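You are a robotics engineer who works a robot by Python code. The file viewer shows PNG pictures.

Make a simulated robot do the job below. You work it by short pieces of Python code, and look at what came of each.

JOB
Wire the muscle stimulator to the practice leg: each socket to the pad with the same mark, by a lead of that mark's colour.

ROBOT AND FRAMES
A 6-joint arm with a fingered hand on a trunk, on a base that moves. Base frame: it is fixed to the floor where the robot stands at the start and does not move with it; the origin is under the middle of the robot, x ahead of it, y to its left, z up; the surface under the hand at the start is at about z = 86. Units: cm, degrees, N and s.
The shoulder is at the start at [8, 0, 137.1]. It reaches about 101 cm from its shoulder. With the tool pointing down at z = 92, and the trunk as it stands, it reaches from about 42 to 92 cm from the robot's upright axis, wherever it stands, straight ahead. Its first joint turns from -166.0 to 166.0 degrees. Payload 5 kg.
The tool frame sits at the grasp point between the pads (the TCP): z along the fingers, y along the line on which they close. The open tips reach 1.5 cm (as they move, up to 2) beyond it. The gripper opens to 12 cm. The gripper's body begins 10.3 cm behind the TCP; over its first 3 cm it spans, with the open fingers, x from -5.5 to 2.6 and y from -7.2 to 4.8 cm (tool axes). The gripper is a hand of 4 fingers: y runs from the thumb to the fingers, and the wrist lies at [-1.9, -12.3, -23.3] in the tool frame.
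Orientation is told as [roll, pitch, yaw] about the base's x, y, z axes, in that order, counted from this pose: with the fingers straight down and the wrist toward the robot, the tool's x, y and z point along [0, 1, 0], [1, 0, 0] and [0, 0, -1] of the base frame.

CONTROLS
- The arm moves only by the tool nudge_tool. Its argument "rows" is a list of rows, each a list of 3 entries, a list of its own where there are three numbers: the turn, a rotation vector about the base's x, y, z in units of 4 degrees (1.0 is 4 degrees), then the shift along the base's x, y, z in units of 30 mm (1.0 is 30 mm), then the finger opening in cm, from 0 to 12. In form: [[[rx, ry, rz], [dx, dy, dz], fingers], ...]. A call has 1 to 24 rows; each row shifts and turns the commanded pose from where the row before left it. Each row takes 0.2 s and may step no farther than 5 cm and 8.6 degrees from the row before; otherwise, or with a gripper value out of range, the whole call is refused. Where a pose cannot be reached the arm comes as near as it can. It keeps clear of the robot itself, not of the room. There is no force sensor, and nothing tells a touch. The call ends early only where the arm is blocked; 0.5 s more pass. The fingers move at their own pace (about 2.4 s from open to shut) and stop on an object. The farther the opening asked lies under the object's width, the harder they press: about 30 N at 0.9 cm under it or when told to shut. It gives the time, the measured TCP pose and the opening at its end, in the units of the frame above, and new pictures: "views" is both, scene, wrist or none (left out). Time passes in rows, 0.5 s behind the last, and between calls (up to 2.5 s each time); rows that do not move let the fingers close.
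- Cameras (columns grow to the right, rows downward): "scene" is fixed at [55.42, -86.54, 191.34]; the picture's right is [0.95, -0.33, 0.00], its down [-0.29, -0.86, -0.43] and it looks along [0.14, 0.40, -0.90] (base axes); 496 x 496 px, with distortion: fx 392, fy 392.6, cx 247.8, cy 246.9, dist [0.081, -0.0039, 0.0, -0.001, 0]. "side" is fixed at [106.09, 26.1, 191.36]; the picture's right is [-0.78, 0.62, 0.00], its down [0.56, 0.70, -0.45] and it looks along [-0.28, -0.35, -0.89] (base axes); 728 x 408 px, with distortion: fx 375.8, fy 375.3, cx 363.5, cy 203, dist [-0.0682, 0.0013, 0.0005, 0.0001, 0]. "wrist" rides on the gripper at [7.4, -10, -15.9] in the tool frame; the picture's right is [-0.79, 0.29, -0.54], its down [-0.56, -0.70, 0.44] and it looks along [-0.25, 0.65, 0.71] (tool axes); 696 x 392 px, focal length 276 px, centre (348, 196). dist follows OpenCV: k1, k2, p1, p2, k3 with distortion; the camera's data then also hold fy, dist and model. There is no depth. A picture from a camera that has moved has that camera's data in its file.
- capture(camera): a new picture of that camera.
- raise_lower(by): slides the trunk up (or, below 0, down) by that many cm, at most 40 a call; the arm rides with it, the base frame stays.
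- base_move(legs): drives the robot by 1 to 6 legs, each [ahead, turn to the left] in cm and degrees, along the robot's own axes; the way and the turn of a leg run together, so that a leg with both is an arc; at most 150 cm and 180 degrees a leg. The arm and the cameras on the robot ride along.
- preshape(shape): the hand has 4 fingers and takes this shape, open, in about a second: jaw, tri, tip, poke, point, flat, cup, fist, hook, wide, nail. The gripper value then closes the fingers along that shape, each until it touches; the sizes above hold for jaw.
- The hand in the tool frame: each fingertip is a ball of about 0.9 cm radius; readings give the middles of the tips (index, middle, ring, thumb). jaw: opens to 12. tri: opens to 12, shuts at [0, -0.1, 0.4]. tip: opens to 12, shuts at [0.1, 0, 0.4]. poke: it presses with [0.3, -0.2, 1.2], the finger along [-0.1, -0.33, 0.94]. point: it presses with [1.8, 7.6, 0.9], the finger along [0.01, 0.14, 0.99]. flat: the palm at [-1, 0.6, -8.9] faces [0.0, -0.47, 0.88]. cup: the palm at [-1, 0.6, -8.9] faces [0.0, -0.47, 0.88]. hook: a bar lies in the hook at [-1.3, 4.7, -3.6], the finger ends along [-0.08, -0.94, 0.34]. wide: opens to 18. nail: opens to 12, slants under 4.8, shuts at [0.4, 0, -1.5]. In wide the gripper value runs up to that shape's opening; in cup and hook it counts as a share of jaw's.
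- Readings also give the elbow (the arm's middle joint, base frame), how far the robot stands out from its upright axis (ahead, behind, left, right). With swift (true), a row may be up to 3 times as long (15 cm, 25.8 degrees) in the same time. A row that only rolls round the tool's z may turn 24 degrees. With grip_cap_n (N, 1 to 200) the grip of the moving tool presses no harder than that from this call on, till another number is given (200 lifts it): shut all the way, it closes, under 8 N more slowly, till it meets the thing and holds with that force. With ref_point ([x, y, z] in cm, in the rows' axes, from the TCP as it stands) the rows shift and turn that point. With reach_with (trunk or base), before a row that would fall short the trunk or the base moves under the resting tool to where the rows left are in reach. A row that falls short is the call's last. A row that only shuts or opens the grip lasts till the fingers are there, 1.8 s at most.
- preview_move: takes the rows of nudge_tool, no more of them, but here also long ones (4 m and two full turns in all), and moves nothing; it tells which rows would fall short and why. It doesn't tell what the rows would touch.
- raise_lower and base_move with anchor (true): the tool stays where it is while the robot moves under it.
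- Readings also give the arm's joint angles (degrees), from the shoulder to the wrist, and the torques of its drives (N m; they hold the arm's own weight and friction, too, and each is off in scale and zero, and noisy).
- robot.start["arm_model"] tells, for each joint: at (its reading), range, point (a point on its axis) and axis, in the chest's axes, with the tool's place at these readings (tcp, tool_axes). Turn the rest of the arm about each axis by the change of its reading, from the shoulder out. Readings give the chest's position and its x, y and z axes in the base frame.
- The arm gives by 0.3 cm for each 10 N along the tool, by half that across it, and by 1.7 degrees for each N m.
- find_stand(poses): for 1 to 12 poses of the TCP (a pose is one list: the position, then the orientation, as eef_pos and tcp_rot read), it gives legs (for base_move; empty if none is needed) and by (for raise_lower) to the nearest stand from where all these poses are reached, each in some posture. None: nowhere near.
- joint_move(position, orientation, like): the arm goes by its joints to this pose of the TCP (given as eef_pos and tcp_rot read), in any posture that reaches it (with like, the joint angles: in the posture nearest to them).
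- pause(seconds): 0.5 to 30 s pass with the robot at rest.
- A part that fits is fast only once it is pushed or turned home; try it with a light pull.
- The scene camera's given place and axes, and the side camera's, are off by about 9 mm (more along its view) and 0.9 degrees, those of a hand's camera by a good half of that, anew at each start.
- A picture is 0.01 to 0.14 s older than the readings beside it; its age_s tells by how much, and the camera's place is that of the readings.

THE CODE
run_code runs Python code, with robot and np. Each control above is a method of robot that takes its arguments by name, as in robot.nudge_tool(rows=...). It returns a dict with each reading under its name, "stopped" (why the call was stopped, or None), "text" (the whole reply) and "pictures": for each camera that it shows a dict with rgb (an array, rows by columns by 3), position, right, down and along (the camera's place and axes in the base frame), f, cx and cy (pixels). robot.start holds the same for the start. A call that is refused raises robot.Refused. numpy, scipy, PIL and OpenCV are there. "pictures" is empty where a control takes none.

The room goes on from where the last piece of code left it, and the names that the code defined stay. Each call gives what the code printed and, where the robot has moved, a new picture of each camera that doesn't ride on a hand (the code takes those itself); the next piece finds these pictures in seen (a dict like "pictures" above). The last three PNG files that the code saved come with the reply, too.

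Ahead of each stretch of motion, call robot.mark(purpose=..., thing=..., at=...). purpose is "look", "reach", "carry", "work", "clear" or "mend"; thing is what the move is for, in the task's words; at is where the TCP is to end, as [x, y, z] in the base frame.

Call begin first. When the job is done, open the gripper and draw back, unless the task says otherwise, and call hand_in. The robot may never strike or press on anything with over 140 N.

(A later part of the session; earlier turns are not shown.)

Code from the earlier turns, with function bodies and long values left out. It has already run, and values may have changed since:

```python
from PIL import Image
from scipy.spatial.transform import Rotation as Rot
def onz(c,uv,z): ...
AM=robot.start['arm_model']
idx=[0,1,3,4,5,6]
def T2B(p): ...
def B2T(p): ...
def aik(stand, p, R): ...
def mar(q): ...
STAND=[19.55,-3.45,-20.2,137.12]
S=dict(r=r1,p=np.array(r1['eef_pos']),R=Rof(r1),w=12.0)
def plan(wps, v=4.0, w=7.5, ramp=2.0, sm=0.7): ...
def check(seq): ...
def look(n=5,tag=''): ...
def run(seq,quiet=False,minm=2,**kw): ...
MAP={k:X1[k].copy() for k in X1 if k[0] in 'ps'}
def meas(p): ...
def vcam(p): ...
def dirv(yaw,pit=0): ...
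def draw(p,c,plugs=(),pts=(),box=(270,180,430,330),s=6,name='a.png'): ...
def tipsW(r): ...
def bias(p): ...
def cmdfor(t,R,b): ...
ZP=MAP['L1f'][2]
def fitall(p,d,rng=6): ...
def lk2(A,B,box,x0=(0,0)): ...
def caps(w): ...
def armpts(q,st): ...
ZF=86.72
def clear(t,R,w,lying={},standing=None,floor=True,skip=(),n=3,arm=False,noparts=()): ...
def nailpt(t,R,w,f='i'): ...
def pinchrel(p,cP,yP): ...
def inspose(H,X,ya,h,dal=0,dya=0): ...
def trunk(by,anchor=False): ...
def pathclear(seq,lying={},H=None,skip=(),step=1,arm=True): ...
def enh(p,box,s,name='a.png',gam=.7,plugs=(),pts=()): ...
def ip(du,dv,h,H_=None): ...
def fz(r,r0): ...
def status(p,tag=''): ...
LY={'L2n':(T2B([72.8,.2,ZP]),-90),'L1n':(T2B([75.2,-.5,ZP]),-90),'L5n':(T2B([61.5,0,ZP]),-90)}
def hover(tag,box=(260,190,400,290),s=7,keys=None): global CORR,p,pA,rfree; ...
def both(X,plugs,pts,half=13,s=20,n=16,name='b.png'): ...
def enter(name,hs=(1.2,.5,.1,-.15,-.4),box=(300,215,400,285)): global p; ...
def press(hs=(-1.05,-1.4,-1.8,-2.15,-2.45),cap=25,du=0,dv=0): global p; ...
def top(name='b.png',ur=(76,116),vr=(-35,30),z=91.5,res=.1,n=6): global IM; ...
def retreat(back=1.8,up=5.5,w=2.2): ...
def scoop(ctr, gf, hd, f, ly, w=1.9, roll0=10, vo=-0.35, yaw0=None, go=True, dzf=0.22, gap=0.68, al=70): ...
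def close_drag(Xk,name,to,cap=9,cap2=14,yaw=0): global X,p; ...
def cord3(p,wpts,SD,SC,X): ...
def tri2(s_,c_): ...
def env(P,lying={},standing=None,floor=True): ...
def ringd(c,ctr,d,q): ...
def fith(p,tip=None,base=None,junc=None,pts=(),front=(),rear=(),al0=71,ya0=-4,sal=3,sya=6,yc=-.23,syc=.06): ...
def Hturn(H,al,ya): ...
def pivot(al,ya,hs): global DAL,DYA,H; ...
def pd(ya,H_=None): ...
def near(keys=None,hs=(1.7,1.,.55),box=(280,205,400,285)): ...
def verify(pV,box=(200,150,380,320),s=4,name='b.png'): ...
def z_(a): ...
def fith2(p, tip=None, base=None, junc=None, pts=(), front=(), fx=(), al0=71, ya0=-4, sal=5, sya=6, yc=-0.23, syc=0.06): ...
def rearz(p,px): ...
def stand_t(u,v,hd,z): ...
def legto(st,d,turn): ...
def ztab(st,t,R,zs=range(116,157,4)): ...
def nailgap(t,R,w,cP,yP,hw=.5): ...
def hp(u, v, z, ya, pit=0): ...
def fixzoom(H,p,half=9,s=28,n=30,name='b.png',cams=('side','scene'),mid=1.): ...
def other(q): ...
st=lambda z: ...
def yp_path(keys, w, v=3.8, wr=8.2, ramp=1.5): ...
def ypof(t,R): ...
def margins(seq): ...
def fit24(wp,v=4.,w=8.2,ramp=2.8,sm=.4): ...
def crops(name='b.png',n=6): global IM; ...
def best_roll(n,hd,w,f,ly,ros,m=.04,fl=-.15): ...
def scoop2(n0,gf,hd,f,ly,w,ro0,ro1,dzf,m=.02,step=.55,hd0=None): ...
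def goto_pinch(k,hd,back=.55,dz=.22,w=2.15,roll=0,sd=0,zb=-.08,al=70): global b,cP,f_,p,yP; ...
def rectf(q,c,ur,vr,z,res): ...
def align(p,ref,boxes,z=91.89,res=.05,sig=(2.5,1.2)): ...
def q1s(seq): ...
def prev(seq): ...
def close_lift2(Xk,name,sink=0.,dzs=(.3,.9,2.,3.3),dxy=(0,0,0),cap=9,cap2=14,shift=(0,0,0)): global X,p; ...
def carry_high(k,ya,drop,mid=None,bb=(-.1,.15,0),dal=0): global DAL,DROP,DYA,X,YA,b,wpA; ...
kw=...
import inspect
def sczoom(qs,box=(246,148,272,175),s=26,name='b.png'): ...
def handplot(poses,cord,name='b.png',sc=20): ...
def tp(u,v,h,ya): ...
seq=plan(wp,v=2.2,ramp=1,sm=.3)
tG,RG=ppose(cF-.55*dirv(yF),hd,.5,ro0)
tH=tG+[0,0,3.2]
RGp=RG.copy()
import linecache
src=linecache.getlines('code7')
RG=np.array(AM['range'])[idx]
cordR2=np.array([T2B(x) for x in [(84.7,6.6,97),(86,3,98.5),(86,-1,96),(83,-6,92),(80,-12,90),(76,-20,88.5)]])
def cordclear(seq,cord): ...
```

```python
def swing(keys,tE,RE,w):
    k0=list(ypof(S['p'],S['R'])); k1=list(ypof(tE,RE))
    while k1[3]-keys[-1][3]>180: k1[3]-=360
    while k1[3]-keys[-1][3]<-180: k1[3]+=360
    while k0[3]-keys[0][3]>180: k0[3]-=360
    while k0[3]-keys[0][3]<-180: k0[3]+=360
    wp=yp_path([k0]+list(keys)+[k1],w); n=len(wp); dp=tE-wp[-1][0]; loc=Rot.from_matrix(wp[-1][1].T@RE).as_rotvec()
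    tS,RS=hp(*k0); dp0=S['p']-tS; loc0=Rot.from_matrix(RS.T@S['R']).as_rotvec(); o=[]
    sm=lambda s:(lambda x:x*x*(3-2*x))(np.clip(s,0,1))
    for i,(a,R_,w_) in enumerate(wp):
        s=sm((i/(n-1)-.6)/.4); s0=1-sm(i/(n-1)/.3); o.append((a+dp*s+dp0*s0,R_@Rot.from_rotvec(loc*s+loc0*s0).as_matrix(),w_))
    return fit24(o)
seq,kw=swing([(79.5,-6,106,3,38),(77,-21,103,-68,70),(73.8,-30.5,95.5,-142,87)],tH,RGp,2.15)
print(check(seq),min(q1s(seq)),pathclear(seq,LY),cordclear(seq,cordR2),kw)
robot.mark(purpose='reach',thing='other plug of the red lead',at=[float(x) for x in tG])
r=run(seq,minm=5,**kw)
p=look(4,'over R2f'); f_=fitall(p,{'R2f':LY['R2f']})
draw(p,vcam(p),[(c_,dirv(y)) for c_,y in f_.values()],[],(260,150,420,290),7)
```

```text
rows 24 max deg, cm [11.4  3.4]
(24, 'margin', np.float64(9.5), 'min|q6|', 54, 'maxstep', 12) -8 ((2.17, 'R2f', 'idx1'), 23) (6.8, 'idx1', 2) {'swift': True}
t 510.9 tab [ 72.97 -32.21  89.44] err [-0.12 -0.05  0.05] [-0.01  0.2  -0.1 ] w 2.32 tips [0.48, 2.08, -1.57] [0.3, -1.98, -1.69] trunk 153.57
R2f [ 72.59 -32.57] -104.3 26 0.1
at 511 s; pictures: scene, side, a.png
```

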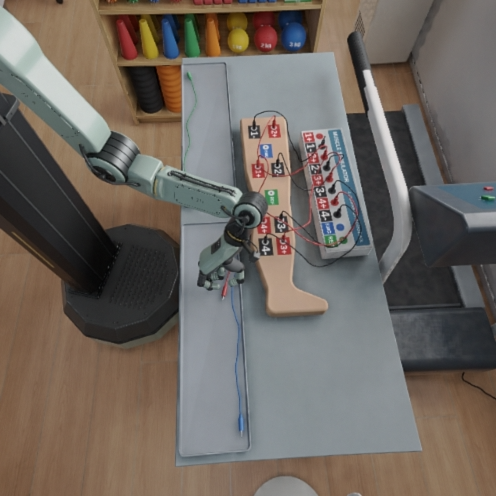

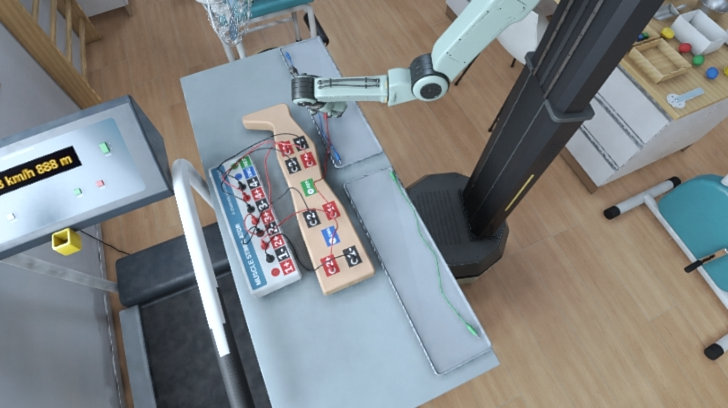

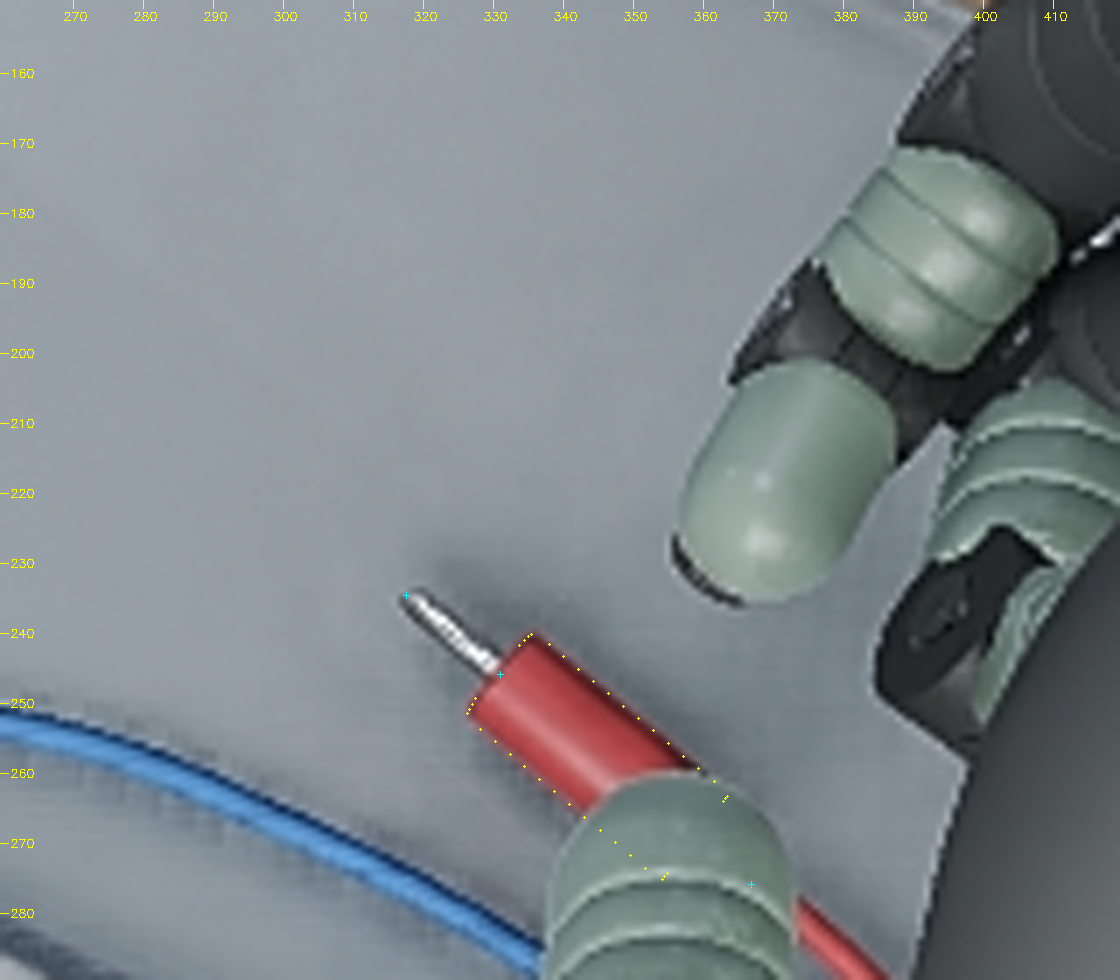

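```python
cP,yP=f_['R2f']; LY['R2f']=(cP,yP); b=bias(p); print(B2T(b[0])); b=(b[0]*[.9,.9,0]+[0,0,-.05],b[1])
print([B2T(x) for x in onz(vcam(p),[(290,262),(315,275),(335,286)],ZF+.15)])
g0=cP-.58*dirv(yP); n0=g0+dirv(yP+90)*1.02; gf=T2B([70.85,B2T(g0)[1]-.1,ZP]); print(B2T(g0),B2T(n0))
ly={k:v for k,v in LY.items() if k!='R2f'}
W=scoop2(n0,gf,-86,'t',ly,2.15,-9,0,.27,m=.05)
print(clear(*W[0],2.15,LY,n=4),nailgap(*W[0],2.15,cP,yP))
print([[B2T(nailpt(*x,2.15,g)) for g in 'it'] for x in W])
```

```text
[-0.13 -0.03  0.08]
[array([ 74.62, -36.13,  86.87]), array([ 74.66, -34.03,  86.87]), array([ 74.74, -32.34,  86.87])]
[ 72.74 -32.01  87.31] [ 73.72 -32.27  87.31]
sweep 1.7 [(-9, 0.52, [0.02, 0.54]), (-7, 0.45, [-0.0, 0.42]), (-4, 0.39, [-0.02, 0.31]), (-2, 0.32, [-0.04, 0.19])] [(0.37, 'rimR', 'th1'), (6.71, 'leg', 'th2'), (6.76, 'p4-', 'wrist')]
[(-0.28, 'table', 'idx1'), (0.21, 'R2f', 'th1'), (0.34, 'rimR', 'th1'), (5.76, 'leg', 'th2')] [np.float64(0.45), np.float64(0.3)]
[[array([ 71.34, -32.73,  86.74]), array([ 73.72, -32.27,  87.26])], [array([ 70.9 , -32.7 ,  86.72]), array([ 73.3 , -32.23,  87.14])], [array([ 70.45, -32.67,  86.7 ]), array([ 72.87, -32.2 ,  87.03])], [array([ 70.02, -32.63,  86.68]), array([ 72.44, -32.17,  86.91])], [array([ 69.58, -32.6 ,  86.68]), array([ 72.01, -32.14,  86.82])]]
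at 511 s; pictures: none, as the robot has not moved
```

```python
W=scoop2(n0+T2B([.05,0,0]),gf,-86,'t',ly,2.15,-8,0,.29,m=.05)
seq=plan([(*cmdfor(W[0][0]+[0,0,1.2],W[0][1],b),2.15),(*cmdfor(W[0][0]+[0,0,.03],W[0][1],b),2.15,.35)],v=2,ramp=1,sm=.3)+[(*cmdfor(*x,b),2.15) for x in W[1:]]
print(check(seq)); r=run(seq); print(tipsW(r))
p=look(4,'at R2f'); f_=fitall(p,{'R2f':(gf+.55*dirv(-90)+T2B([.5,0,0]),-90)},rng=9); pinchrel(p,*f_['R2f'])
draw(p,vcam(p),[(c_,dirv(y)) for c_,y in f_.values()],[],(295,200,405,290),9)
```

```text
sweep 1.8 [(-8, 0.49, [0.01, 0.49]), (-6, 0.43, [-0.01, 0.38]), (-4, 0.37, [-0.03, 0.28]), (-2, 0.31, [-0.04, 0.18])] [(0.37, 'rimR', 'th1'), (6.71, 'leg', 'th2'), (6.78, 'p4-', 'wrist')]
(8, 'margin', np.float64(10.7), 'min|q6|', 101, 'maxstep', 5)
t 512.8 tab [ 70.87 -32.34  86.13] err [-0.02 -0.06  0.12] [0.31 0.06 0.31] w 2.32 tips [0.48, 2.08, -1.57] [0.3, -1.98, -1.69] trunk 153.57
[[ 68.79 -32.42  87.76]
 [ 72.82 -31.9   87.83]]
R2f [ 71.59 -32.48] -102.5 29 0.12
pinch: along -0.21  side(+=index) 0.69  dz 0.48  hand hd -85.7 plug -102.5
at 513 s; pictures: scene, side, a.png
```

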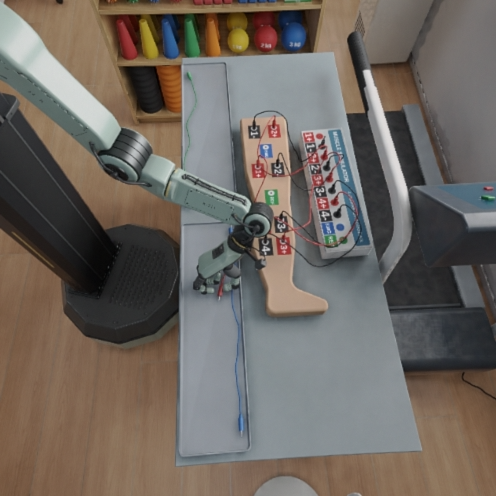

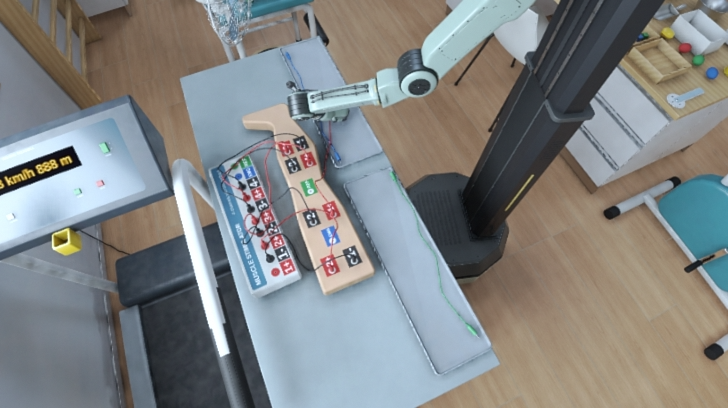

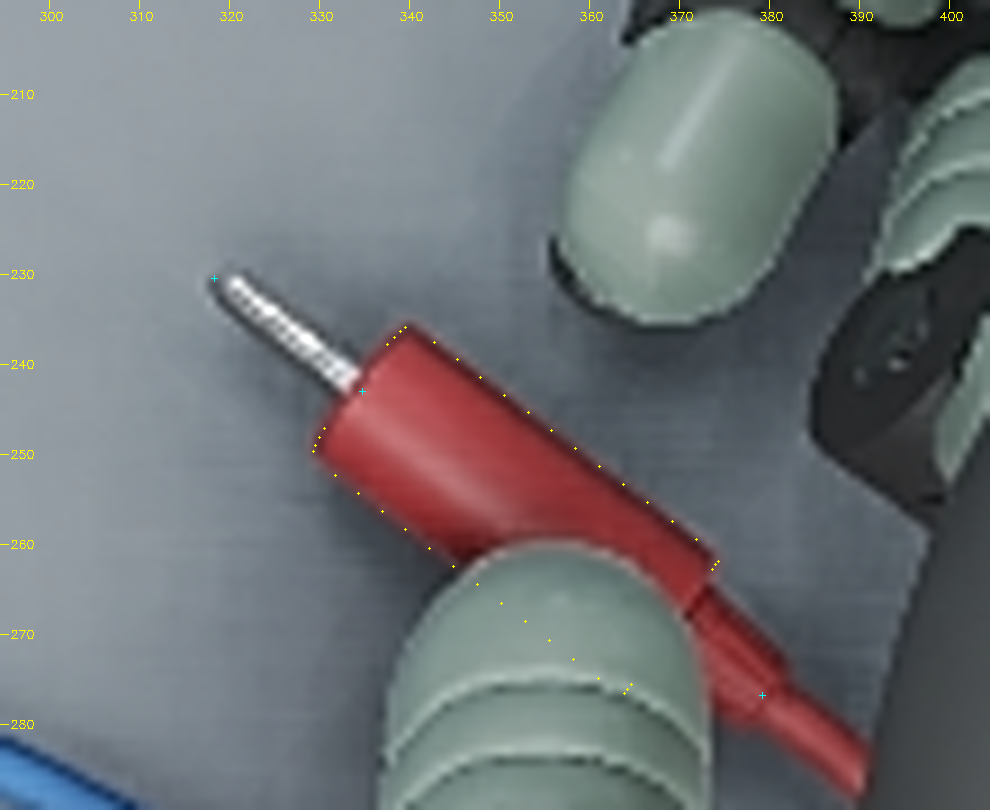

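```python
close_lift2('s1+','red lead plug to socket 1+',sink=.2,shift=(0,.15,0),dxy=(.6,1.0,0))
```

```text
t 514.1 tab [ 70.98 -32.15  86.04] err [ 0.08 -0.03  0.23] [0.31 0.06 0.21] w 0.95 tips [0.46, 1.13, -1.45] [0.23, -1.69, -1.65] trunk 153.57
[87.56 87.68]
t 515.4 tab [ 71.52 -31.15  89.11] err [ 0.02 -0.02 -0.  ] [0.31 0.06 0.31] w 0.47 tips [0.47, 1.0, -1.49] [0.33, -1.4, -1.73] trunk 153.57
at 515 s; pictures: scene, side, a.png
```

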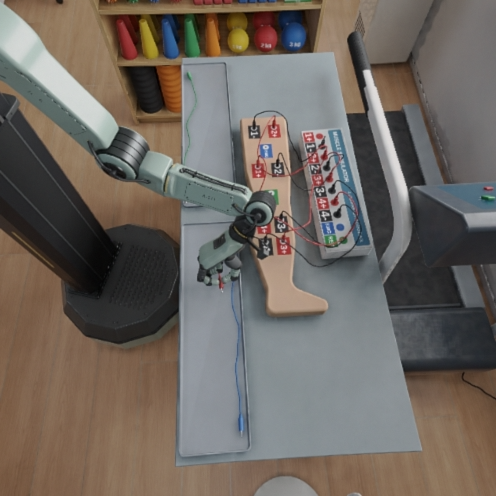

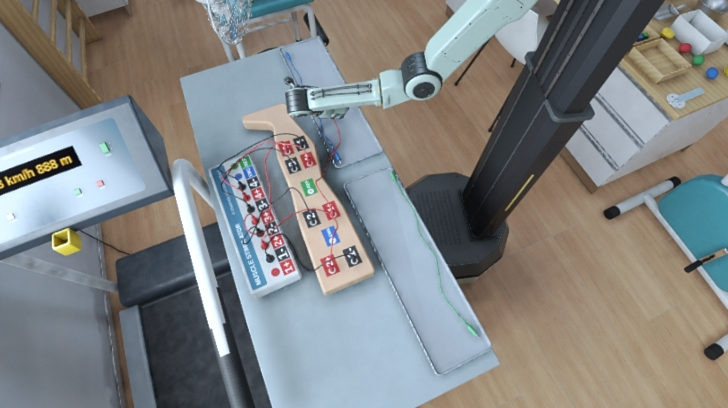

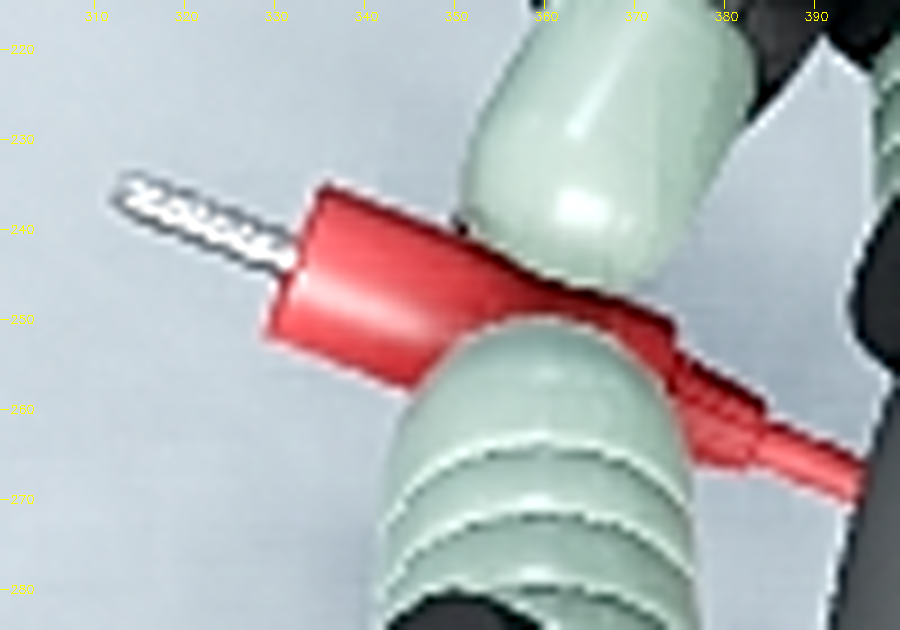

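```python
p['pose']=meas(p); X=MAP['s1+']; LY.pop('R2f',None)
H=fith2(p,tip=(311.8,235.6),base=(332.0,243.5),junc=(383.3,263),pts=[(338,235.3),(345,237.6),(368,247.6),(373,249.8),(331,252.7),(337,255.2),(343,257.3)],yc=-.3,al0=71)
enh(p,(300,215,400,285),9,gam=.8,plugs=[(p['pose'][0]+p['pose'][1]@H['c'],p['pose'][1]@H['d'])])
st0=STAND[3]
for tr in (122,126,130,134):
    STAND[3]=tr
    for ya in (5,12,20,30,40):
        t,R=inspose(H,X,ya,-1.9); q=aik(STAND,t,R); t2,R2=inspose(H,X,ya,2.6); q2=aik(STAND,t2,R2)
        print(tr,ya,None if q is None else (q.round().astype(int).tolist(),round(float(mar(q)))),None if q2 is None else round(float(q2[1])),clear(t,R,2.,LY,arm=True,skip=()))
STAND[3]=st0
```

```text
in hand [ 0.7  -0.36 -1.01 71.61 -1.77] sd [0.05 0.07 0.11 3.89 2.28] tip [ 3.31 -0.44 -0.14] worst 2.3 back 0.45 off 0.42 tip-hole [-33.32 -50.78  -1.44] dir [ 0.11 -0.99  0.02] [ 0.8  2.3 -0.4 -1.   0.1 -0.3  0.5 -1.4  0.   1.1 -0.8  0.2 -0.7 -0.7  0.1  0.4]
122 5 ([-50, 56, 40, -75, -80, 4], 35) 56 [(0.4, 'stim', 'idx1'), (3.02, 'table', 'cam'), (3.34, 's1-', 'th1')]
122 12 ([-49, 49, 54, -72, -75, -5], 40) 50 [(0.4, 'stim', 'idx1'), (3.02, 'table', 'cam'), (3.16, 's1-', 'th1')]
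122 20 ([-49, 43, 66, -67, -69, -13], 46) 45 [(0.4, 'stim', 'idx1'), (0.46, 'rimL', 'arm'), (1.28, 'leg', 'cam')]
122 30 ([-47, 37, 77, -59, -62, -24], 53) 39 [(-1.7, 'leg', 'cam'), (-1.09, 'rimL', 'arm'), (-0.54, 'table', 'arm')]
122 40 ([-44, 32, 85, -47, -55, -35], 60) 35 [(-1.91, 'leg', 'cam'), (-1.72, 'rimL', 'arm'), (-0.96, 'table', 'arm')]
126 5 ([-50, 57, 32, -77, -78, 12], 30) 56 [(0.4, 'stim', 'idx1'), (3.02, 'table', 'cam'), (3.34, 's1-', 'th1')]
126 12 ([-49, 48, 49, -74, -74, 1], 41) 49 [(0.4, 'stim', 'idx1'), (3.02, 'table', 'cam'), (3.16, 's1-', 'th1')]
126 20 ([-49, 42, 61, -69, -67, -8], 48) 43 [(0.4, 'stim', 'idx1'), (1.28, 'leg', 'cam'), (2.94, 's1-', 'th1')]
126 30 ([-47, 35, 73, -61, -59, -18], 56) 37 [(-1.7, 'leg', 'cam'), (0.4, 'stim', 'idx1'), (1.92, 'rimL', 'arm')]
126 40 ([-44, 30, 81, -50, -52, -30], 63) 33 [(-1.91, 'leg', 'cam'), (-0.31, 'p1-', 'cam'), (0.4, 'stim', 'idx1')]
130 5 None 56 [(0.4, 'stim', 'idx1'), (3.02, 'table', 'cam'), (3.34, 's1-', 'th1')]
130 12 ([-49, 49, 41, -76, -72, 9], 39) 48 [(0.4, 'stim', 'idx1'), (3.02, 'table', 'cam'), (3.16, 's1-', 'th1')]
130 20 ([-49, 41, 55, -72, -65, -1], 50) 42 [(0.4, 'stim', 'idx1'), (1.28, 'leg', 'cam'), (2.94, 's1-', 'th1')]
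130 30 ([-47, 34, 68, -65, -56, -12], 59) 35 [(-1.7, 'leg', 'cam'), (0.4, 'stim', 'idx1'), (2.56, 'p2+', 'wrist')]
130 40 ([-44, 29, 77, -54, -48, -24], 67) 31 [(-1.91, 'leg', 'cam'), (-0.31, 'p1-', 'cam'), (0.4, 'stim', 'idx1')]
134 5 None None [(0.4, 'stim', 'idx1'), (3.02, 'table', 'cam'), (3.34, 's1-', 'th1')]
134 12 ([-49, 52, 28, -79, -69, 19], 26) 49 [(0.4, 'stim', 'idx1'), (3.02, 'table', 'cam'), (3.16, 's1-', 'th1')]
134 20 ([-49, 42, 48, -75, -63, 7], 46) 41 [(0.4, 'stim', 'idx1'), (1.28, 'leg', 'cam'), (2.94, 's1-', 'th1')]
134 30 ([-47, 34, 62, -69, -54, -5], 60) 34 [(-1.7, 'leg', 'cam'), (0.4, 'stim', 'idx1'), (2.56, 'p2+', 'wrist')]
134 40 ([-44, 28, 71, -59, -44, -17], 69) 29 [(-1.91, 'leg', 'cam'), (-0.31, 'p1-', 'cam'), (0.4, 'stim', 'idx1')]
at 515 s; pictures: a.png
```

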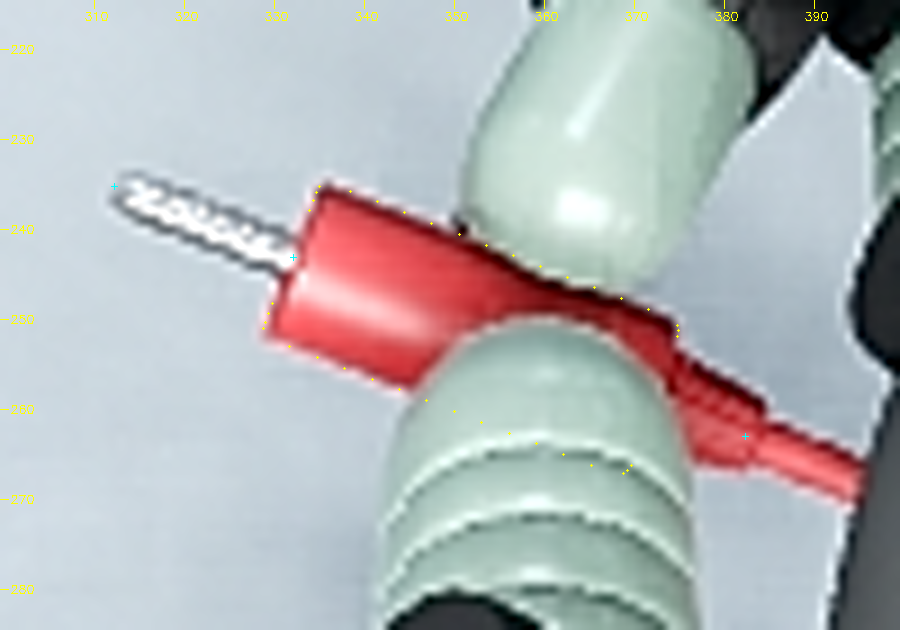

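```python
YA=16; DAL=0; DYA=0; b=(T2B((-.1,.15,0)),np.eye(3)); DROP=22.5
tE,RE,_=ip(0,0,2.6+DROP); print(np.round(ypof(tE,RE),1),aik(STAND,tE,RE))
def span(seq,k): return [round(float(np.linalg.norm(t+R@(H['c']-2.15*H['d'])-MAP[k]-[0,0,3.5])),0) for t,R,_ in seq]
seq,kw=swing([(74,-28,97,-150,86),(81,-20,110,-90,72),(91,-7,120,-35,45),(101,8,122,3,15)],tE,RE,0.)
print(check(seq),q1s(seq),pathclear(seq,LY),kw); print(span(seq,'p1+')); print(prev(seq))
st0=STAND[3]; STAND[3]=st0-DROP; t,R=inspose(H,X,YA,-1.9); q=aik(STAND,t,R); A,ra=armpts(q,STAND); STAND[3]=st0
print([(B2T(a_).round(0).tolist(),float(r_)) for a_,r_ in zip(A[::4],ra[::4])])
```

```text
[105.7  17.  120.2  15.9  -1.1] [-48.79  44.59  54.58 -71.92 -69.99  -2.43]
rows 24 max deg, cm [10.4  4.4]
(24, 'margin', np.float64(0.3), 'min|q6|', 70, 'maxstep', 12) [24, 22, 20, 18, 17, 16, 16, 16, 17, 19, 21, 24, 26, 29, 31, 33, 34, 36, 37, 39, 40, 42, 44, 45] ((3.42, 'rimR', 'th1'), 0) {'swift': True}
[38.0, 37.0, 36.0, 34.0, 33.0, 33.0, 32.0, 32.0, 31.0, 31.0, 31.0, 30.0, 30.0, 30.0, 30.0, 30.0, 31.0, 31.0, 32.0, 33.0, 34.0, 35.0, 35.0, 36.0]
every row is in reach
fingertips at the last pose, as now bent (base frame): [[107.6, -11.0, 120.2], [106.1, -6.4, 123.5], [105.8, -6.2, 125.7], [105.2, -10.9, 120.4]]
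[([59.0, 15.0, 105.0], 7.0), ([74.0, 24.0, 103.0], 4.5), ([88.0, 33.0, 102.0], 4.5)]
at 515 s; pictures: scene, side
```

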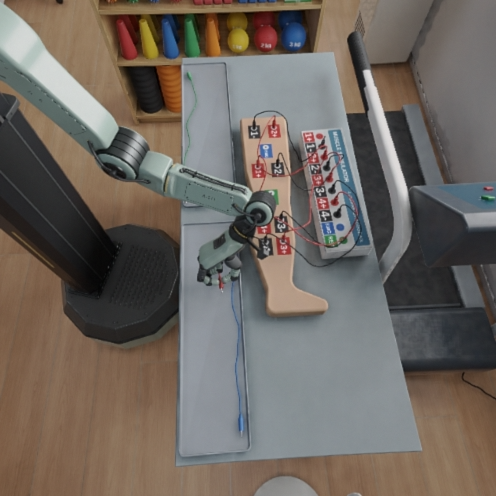

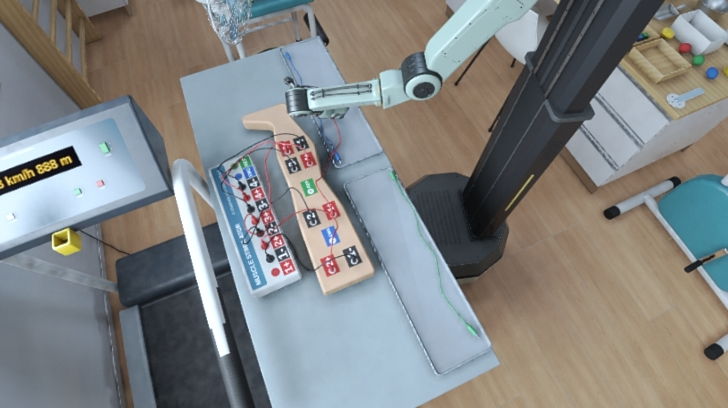

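```python
for keys in ([(75,-30,96,-150,84),(83,-26,108,-88,66),(93,-14,119,-33,38),(102,5,122,3,12)],
             [(75.5,-30,96,-148,82),(84,-27,107,-85,60),(95,-15,118,-30,33),(103,5,122,4,10)],
             [(75.5,-30,96,-145,84),(84,-27,107,-75,64),(95,-15,119,-22,35),(103,5,123,7,10)]):
    seq,kw=swing(keys,tE,RE,0.); print(check(seq),pathclear(seq,LY)); print(span(seq,'p1+')); print([int(aik(STAND,s_[0],s_[1])[4]) for s_ in seq])
```

```text
rows 24 max deg, cm [10.9  4.6]
(24, 'margin', np.float64(3.1), 'min|q6|', 70, 'maxstep', 13) ((3.34, 'rimR', 'th1'), 0)
[38.0, 38.0, 37.0, 36.0, 36.0, 36.0, 35.0, 35.0, 35.0, 35.0, 35.0, 35.0, 35.0, 34.0, 34.0, 34.0, 33.0, 33.0, 33.0, 34.0, 34.0, 35.0, 36.0, 36.0]
[-110, -110, -111, -111, -111, -110, -109, -108, -107, -106, -106, -106, -105, -103, -100, -97, -93, -89, -84, -80, -76, -72, -70, -69]
rows 24 max deg, cm [11.4  4.7]
(24, 'margin', np.float64(3.2), 'min|q6|', 70, 'maxstep', 13) ((3.26, 'rimR', 'th1'), 0)
[38.0, 38.0, 37.0, 36.0, 36.0, 36.0, 36.0, 36.0, 36.0, 36.0, 36.0, 36.0, 35.0, 35.0, 35.0, 34.0, 34.0, 34.0, 34.0, 34.0, 35.0, 35.0, 36.0, 36.0]
[-110, -110, -111, -111, -111, -110, -109, -108, -106, -105, -104, -103, -101, -98, -95, -92, -88, -85, -82, -78, -74, -72, -70, -69]
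rows 24 max deg, cm [11.6  4.8]
(24, 'margin', np.float64(4.7), 'min|q6|', 70, 'maxstep', 13) ((3.27, 'rimR', 'th1'), 0)
[38.0, 38.0, 37.0, 36.0, 36.0, 36.0, 36.0, 36.0, 36.0, 36.0, 36.0, 36.0, 36.0, 36.0, 35.0, 35.0, 35.0, 34.0, 35.0, 35.0, 35.0, 36.0, 36.0, 36.0]
[-109, -110, -110, -109, -108, -106, -104, -102, -100, -99, -98, -98, -97, -96, -93, -90, -87, -84, -81, -77, -74, -71, -70, -69]
at 515 s; pictures: none, as the robot has not moved
```

```python
seq,kw=swing([(76,-31,95,-142,84),(84.5,-27,107,-73,64),(95,-15,119,-21,35),(103,5,123,7,10)],tE,RE,0.); print(check(seq),pathclear(seq,LY),span(seq,'p1+'))
robot.mark(purpose='carry',thing='red lead plug to socket 1+',at=[float(x) for x in inspose(H,X,YA,2.6)[0]])
pL=p; r=run(seq,minm=4,**kw)
p=look(3,'high'); print(lk2(pL['f32'],p['f32'],(328,236,342,252)))
Image.fromarray(p['rgb']).resize((1392,784),Image.LANCZOS).save('a.png'); crops('b.png')
```

```text
rows 24 max deg, cm [11.9  4.8]
(24, 'margin', np.float64(5.4), 'min|q6|', 70, 'maxstep', 13) ((3.09, 'rimR', 'th1'), 0) [38.0, 38.0, 38.0, 37.0, 37.0, 37.0, 37.0, 36.0, 36.0, 36.0, 36.0, 36.0, 36.0, 36.0, 35.0, 35.0, 35.0, 34.0, 35.0, 35.0, 35.0, 36.0, 36.0, 36.0]
t 520.8 tab [106.2   15.54 120.07] err [-0.06  0.06 -0.03] [ 0.07 -0.22  0.  ] w 0.36 tips [0.74, 0.95, -1.38] [0.33, -1.4, -1.73] trunk 153.57
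[-2.74  2.71]
at 521 s; pictures: scene, side, a.png, b.png
```

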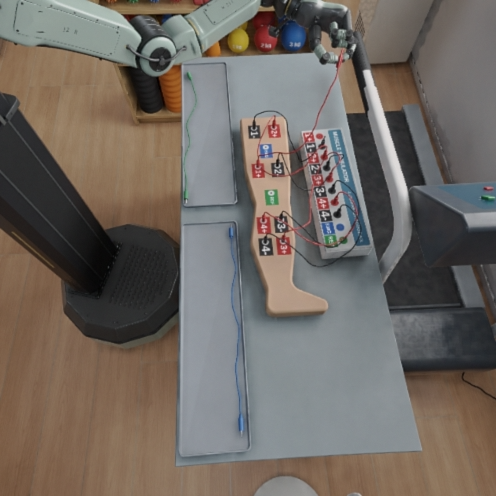

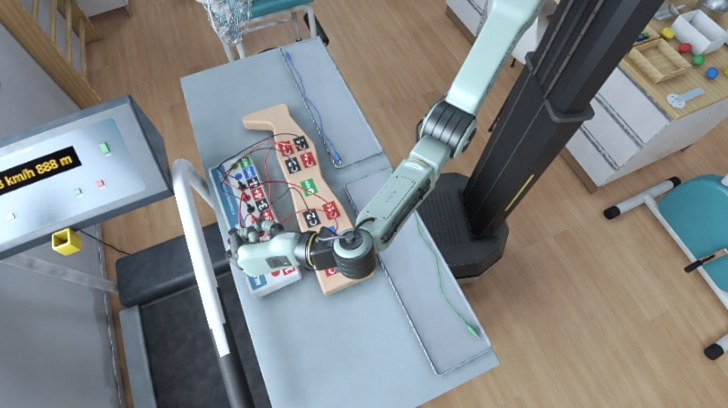

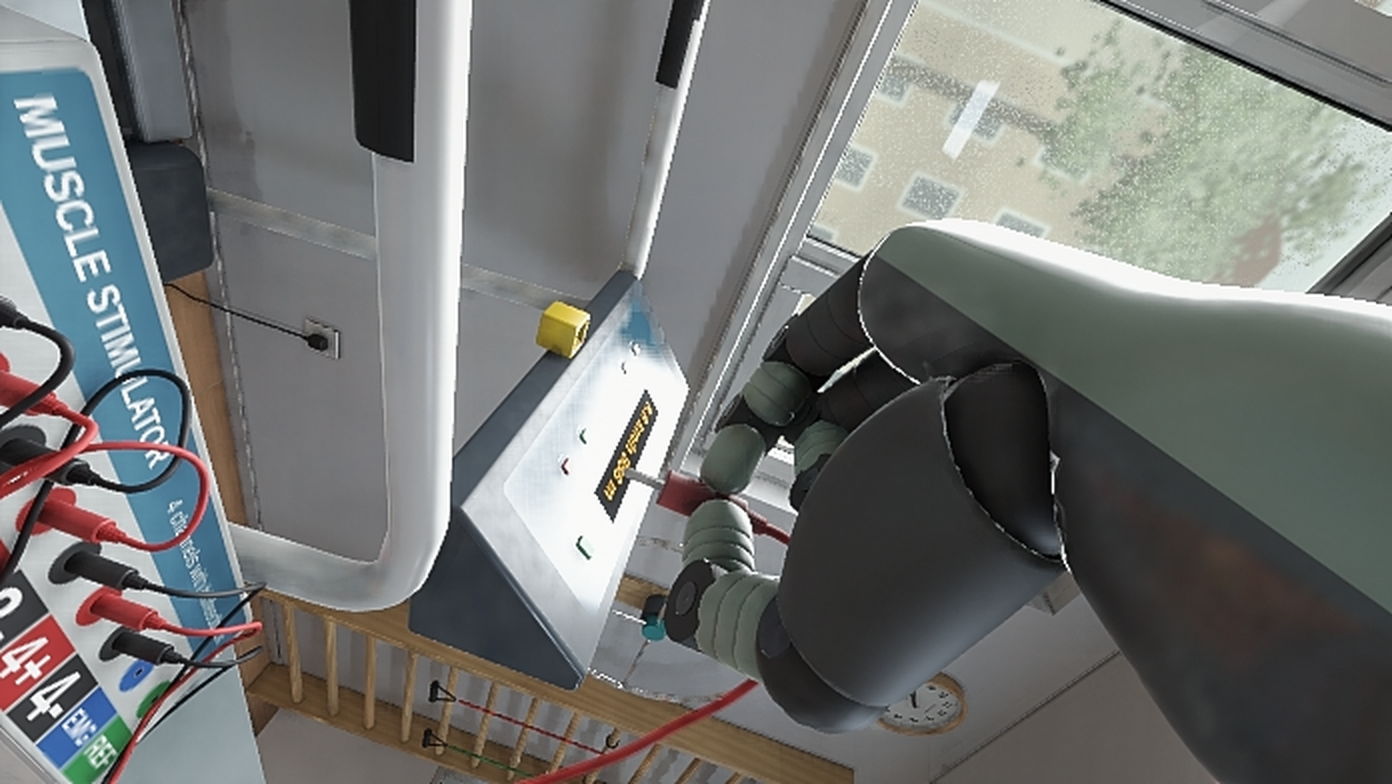

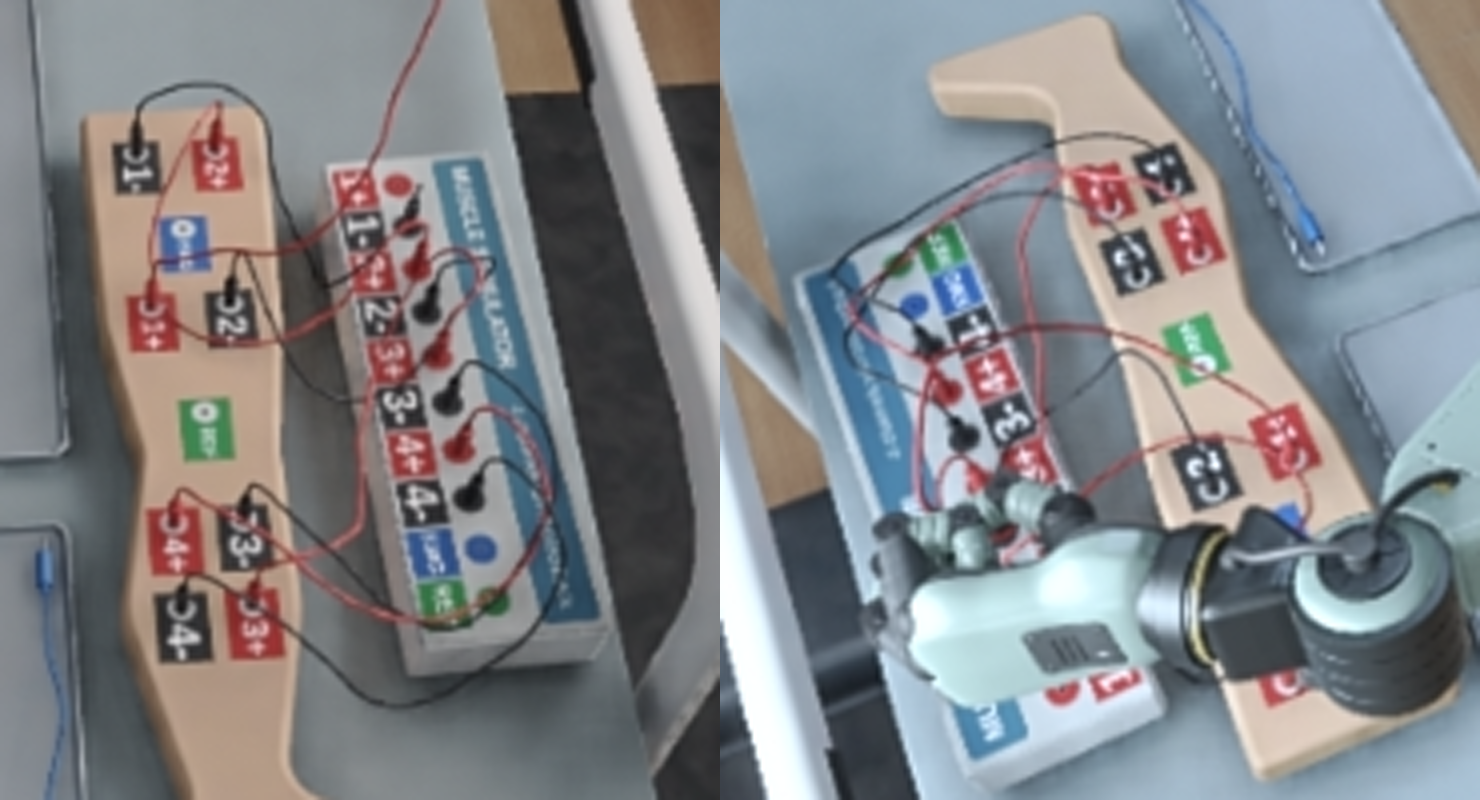

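```python
trunk(-DROP)
hover('over s1+',box=(255,190,405,290),s=8)
fixzoom(H,p,half=12,s=26)
```

```text
t 524.3 trunk 131.13 tab [106.2   15.56  97.83] err [-0.06  0.08  0.23] w 0.36 None
   s1+ [272.26 216.34] [0.04 0.16] r 1.18 n 48 rms 0.013 con 122
   s1- [262.22 257.29] [0.  0.2] r 1.18 n 42 rms 0.016 con 112
   s2+ [254.47 289.16] [0.01 0.23] r 1.17 n 41 rms 0.018 con 93
   s2- [248.14 314.85] [-0.01  0.32] r 1.16 n 42 rms 0.020 con 101
pnp ['s1+'] [-0.11 -0.08  0.02] res 0.3
tip-hole [-0.02 -0.21  2.8 ] bias [-0.13 -0.04  0.21]
at 524 s; pictures: scene, side, a.png, b.png
```

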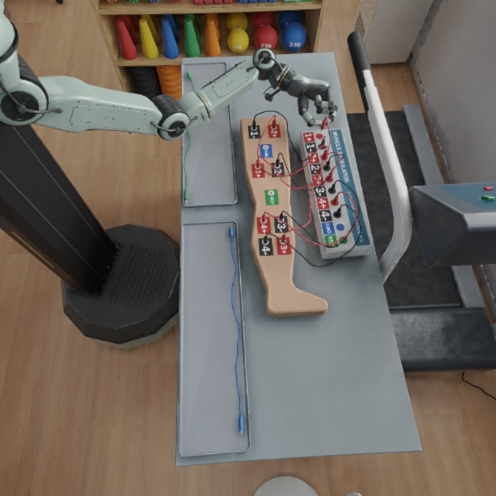

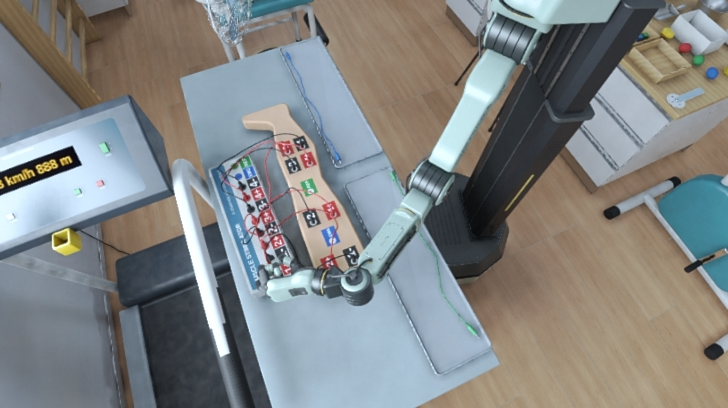

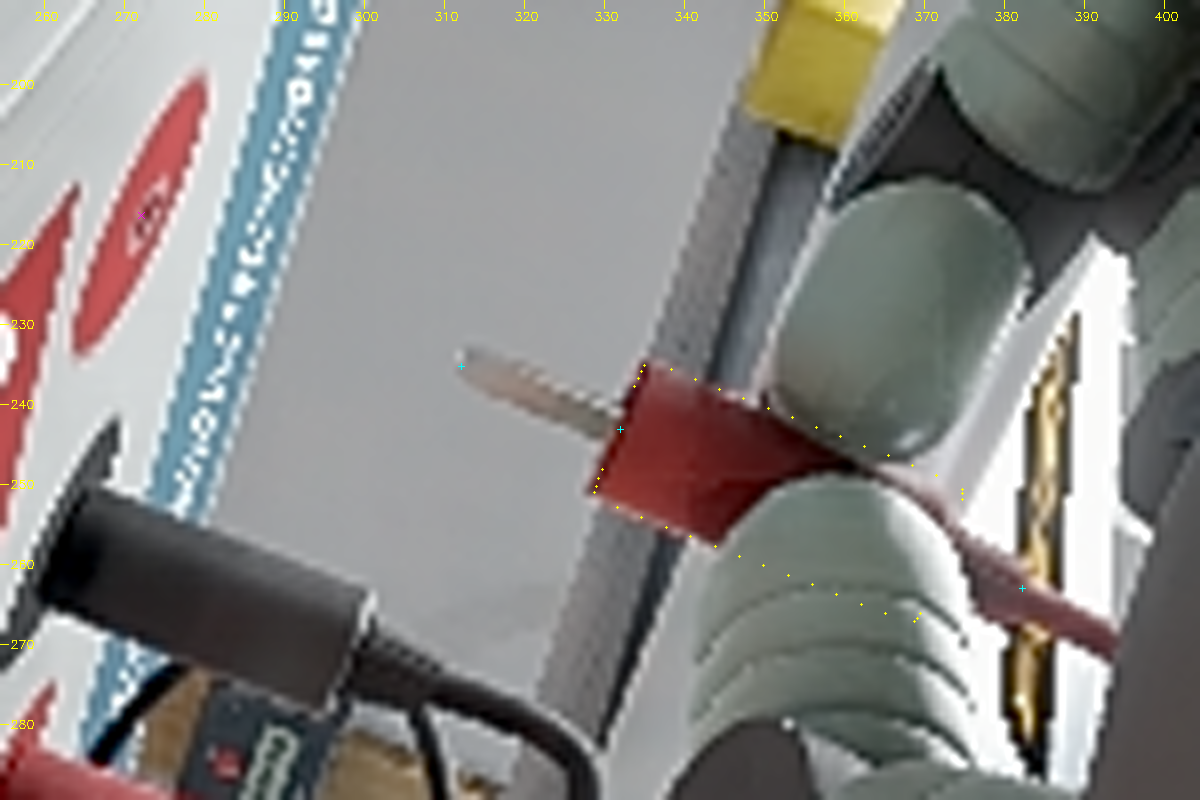

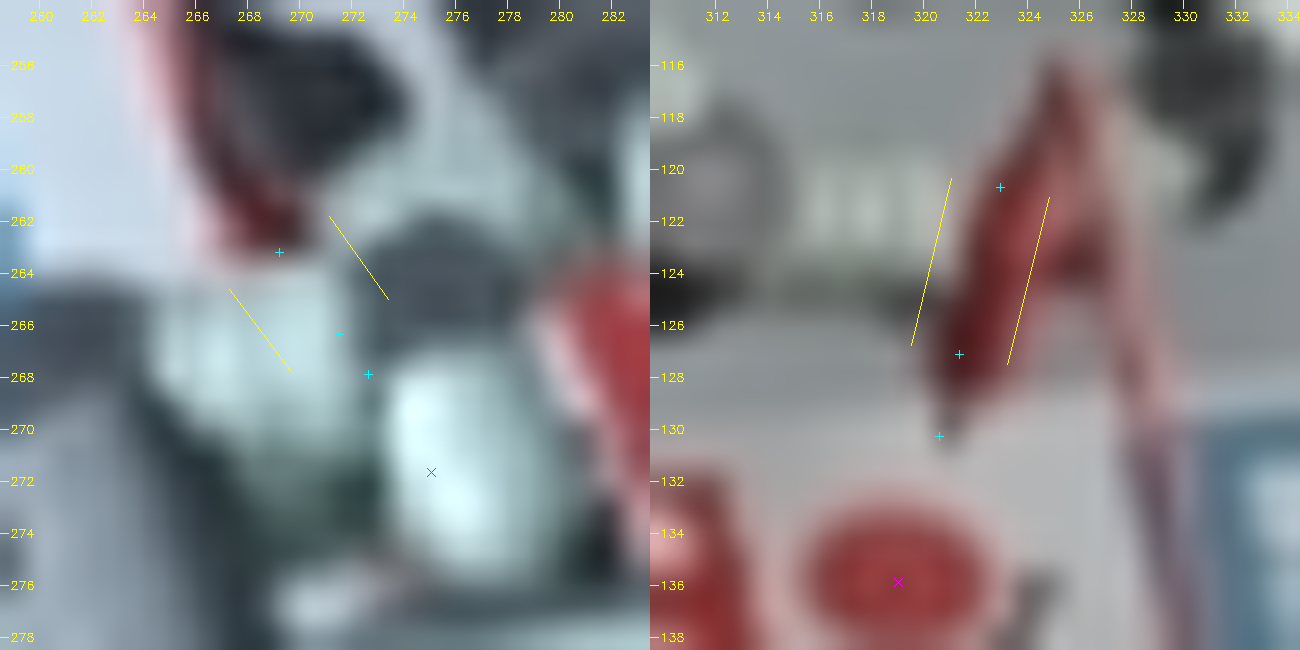

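```python
H=fith2(p,tip=(311.7,234.7),base=(331.9,243.0),junc=(383,263.3),pts=[(338,235.5),(343,237.3),(348,239.3),(330,251.9),(336,254.5),(343,257.4)],yc=-.28,al0=71,fx=[('scene',2.75,0,320.9,.3),('scene',1.2,0,321.9,.25),('scene',-1.0,0,323.4,.3)])
t0,R0=p['pose']; enh(p,(300,215,400,285),9,gam=.8,plugs=[(t0+R0@H['c'],R0@H['d'])]); fixzoom(H,p,half=12,s=26)
```

```text
in hand [ 0.69 -0.29 -0.91 71.82 -1.47] sd [0.03 0.04 0.06 2.19 1.19] tip [ 3.3  -0.36 -0.05] worst 2.0 back 0.47 off 0.50 tip-hole [ 0.08 -0.28  2.79] dir [ 0.01 -0.   -1.  ] [-0.3  0.4  0.4  0.4 -0.2 -0.5 -2.  -0.6  1.1  0.3 -0.1 -0.4  0.2 -0.3 -1.1  0.   0.2  0.4]
at 524 s; pictures: a.png, b.png
```

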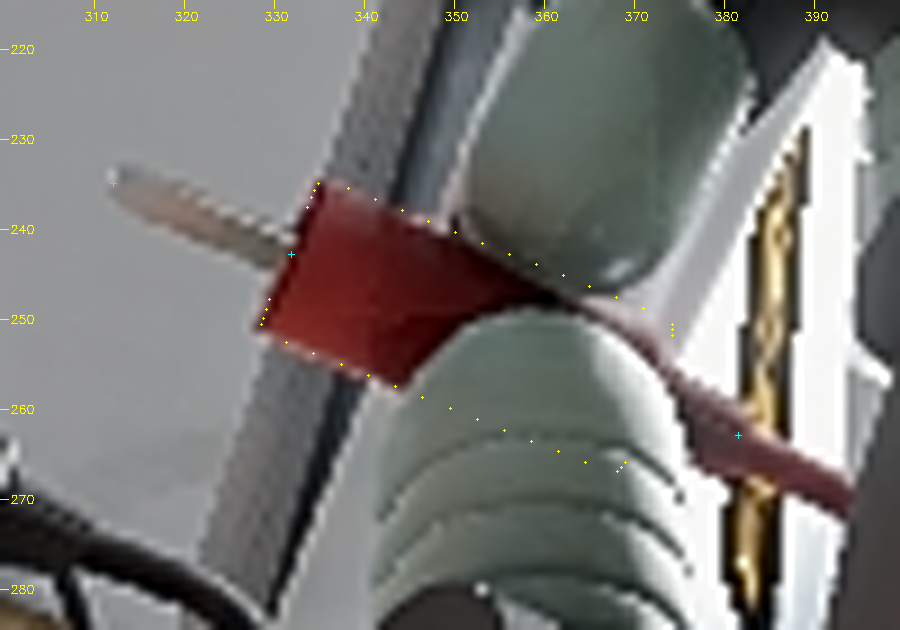

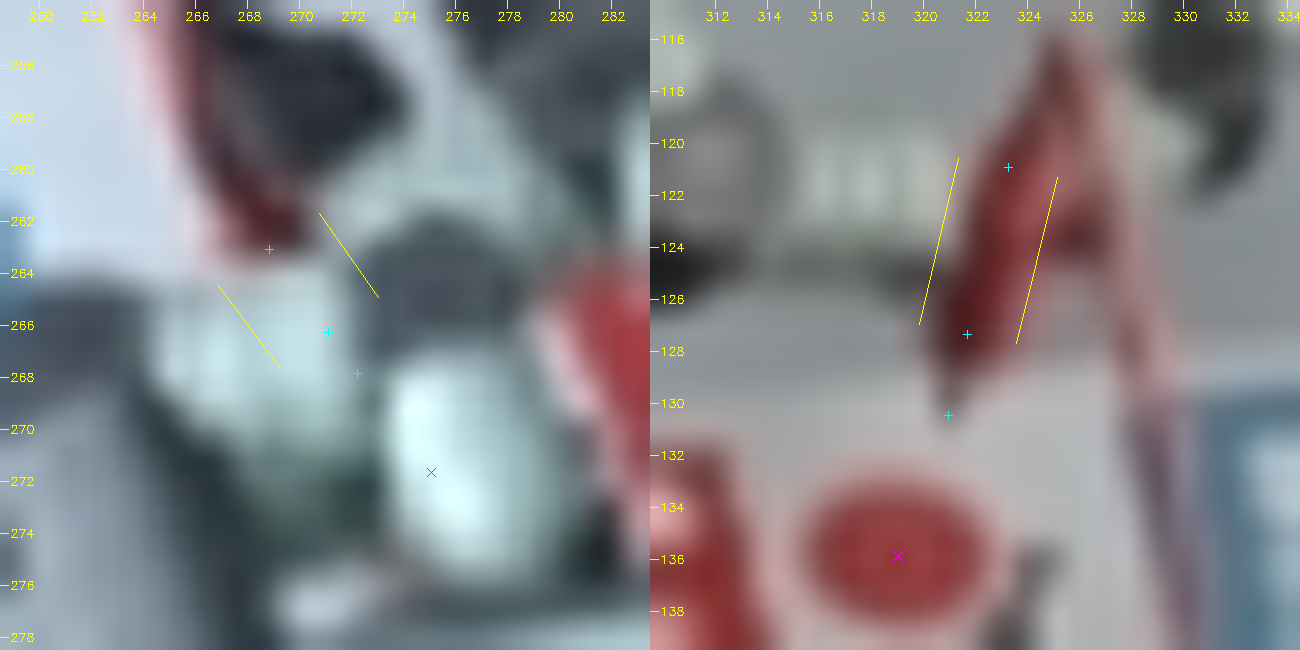

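```python
b=bias(p); DYA=-1
robot.mark(purpose='work',thing='red lead plug into socket 1+',at=[float(x) for x in inspose(H,X,YA,-1.38,DAL,DYA)[0]])
seq=[ip(0,0,h) for h in (2.2,1.3,.7,.4)]; print(check(seq)); r=run(seq)
p=look(8,'near'); t0,R0=status(p)
enh(p,(290,210,400,285),11,gam=.7,plugs=[(t0+R0@H['c'],R0@H['d'])],pts=[X]); fixzoom(H,p,half=10,s=30)
```

```text
(4, 'margin', np.float64(45.2), 'min|q6|', 69, 'maxstep', 2)
t 525.4 tab [106.2   15.76  95.3 ] err [0.06 0.03 0.08] [-0.19 -0.13  0.28] w 0.36 tips [0.5, 1.03, -1.41] [0.33, -1.4, -1.73] trunk 131.14
 tip-hole [ 0.02 -0.02  0.36] F [ 0.   0.6 -0.5] w 0.36 slip [ 0.24 -0.35]
at 525 s; pictures: scene, side, a.png, b.png
```

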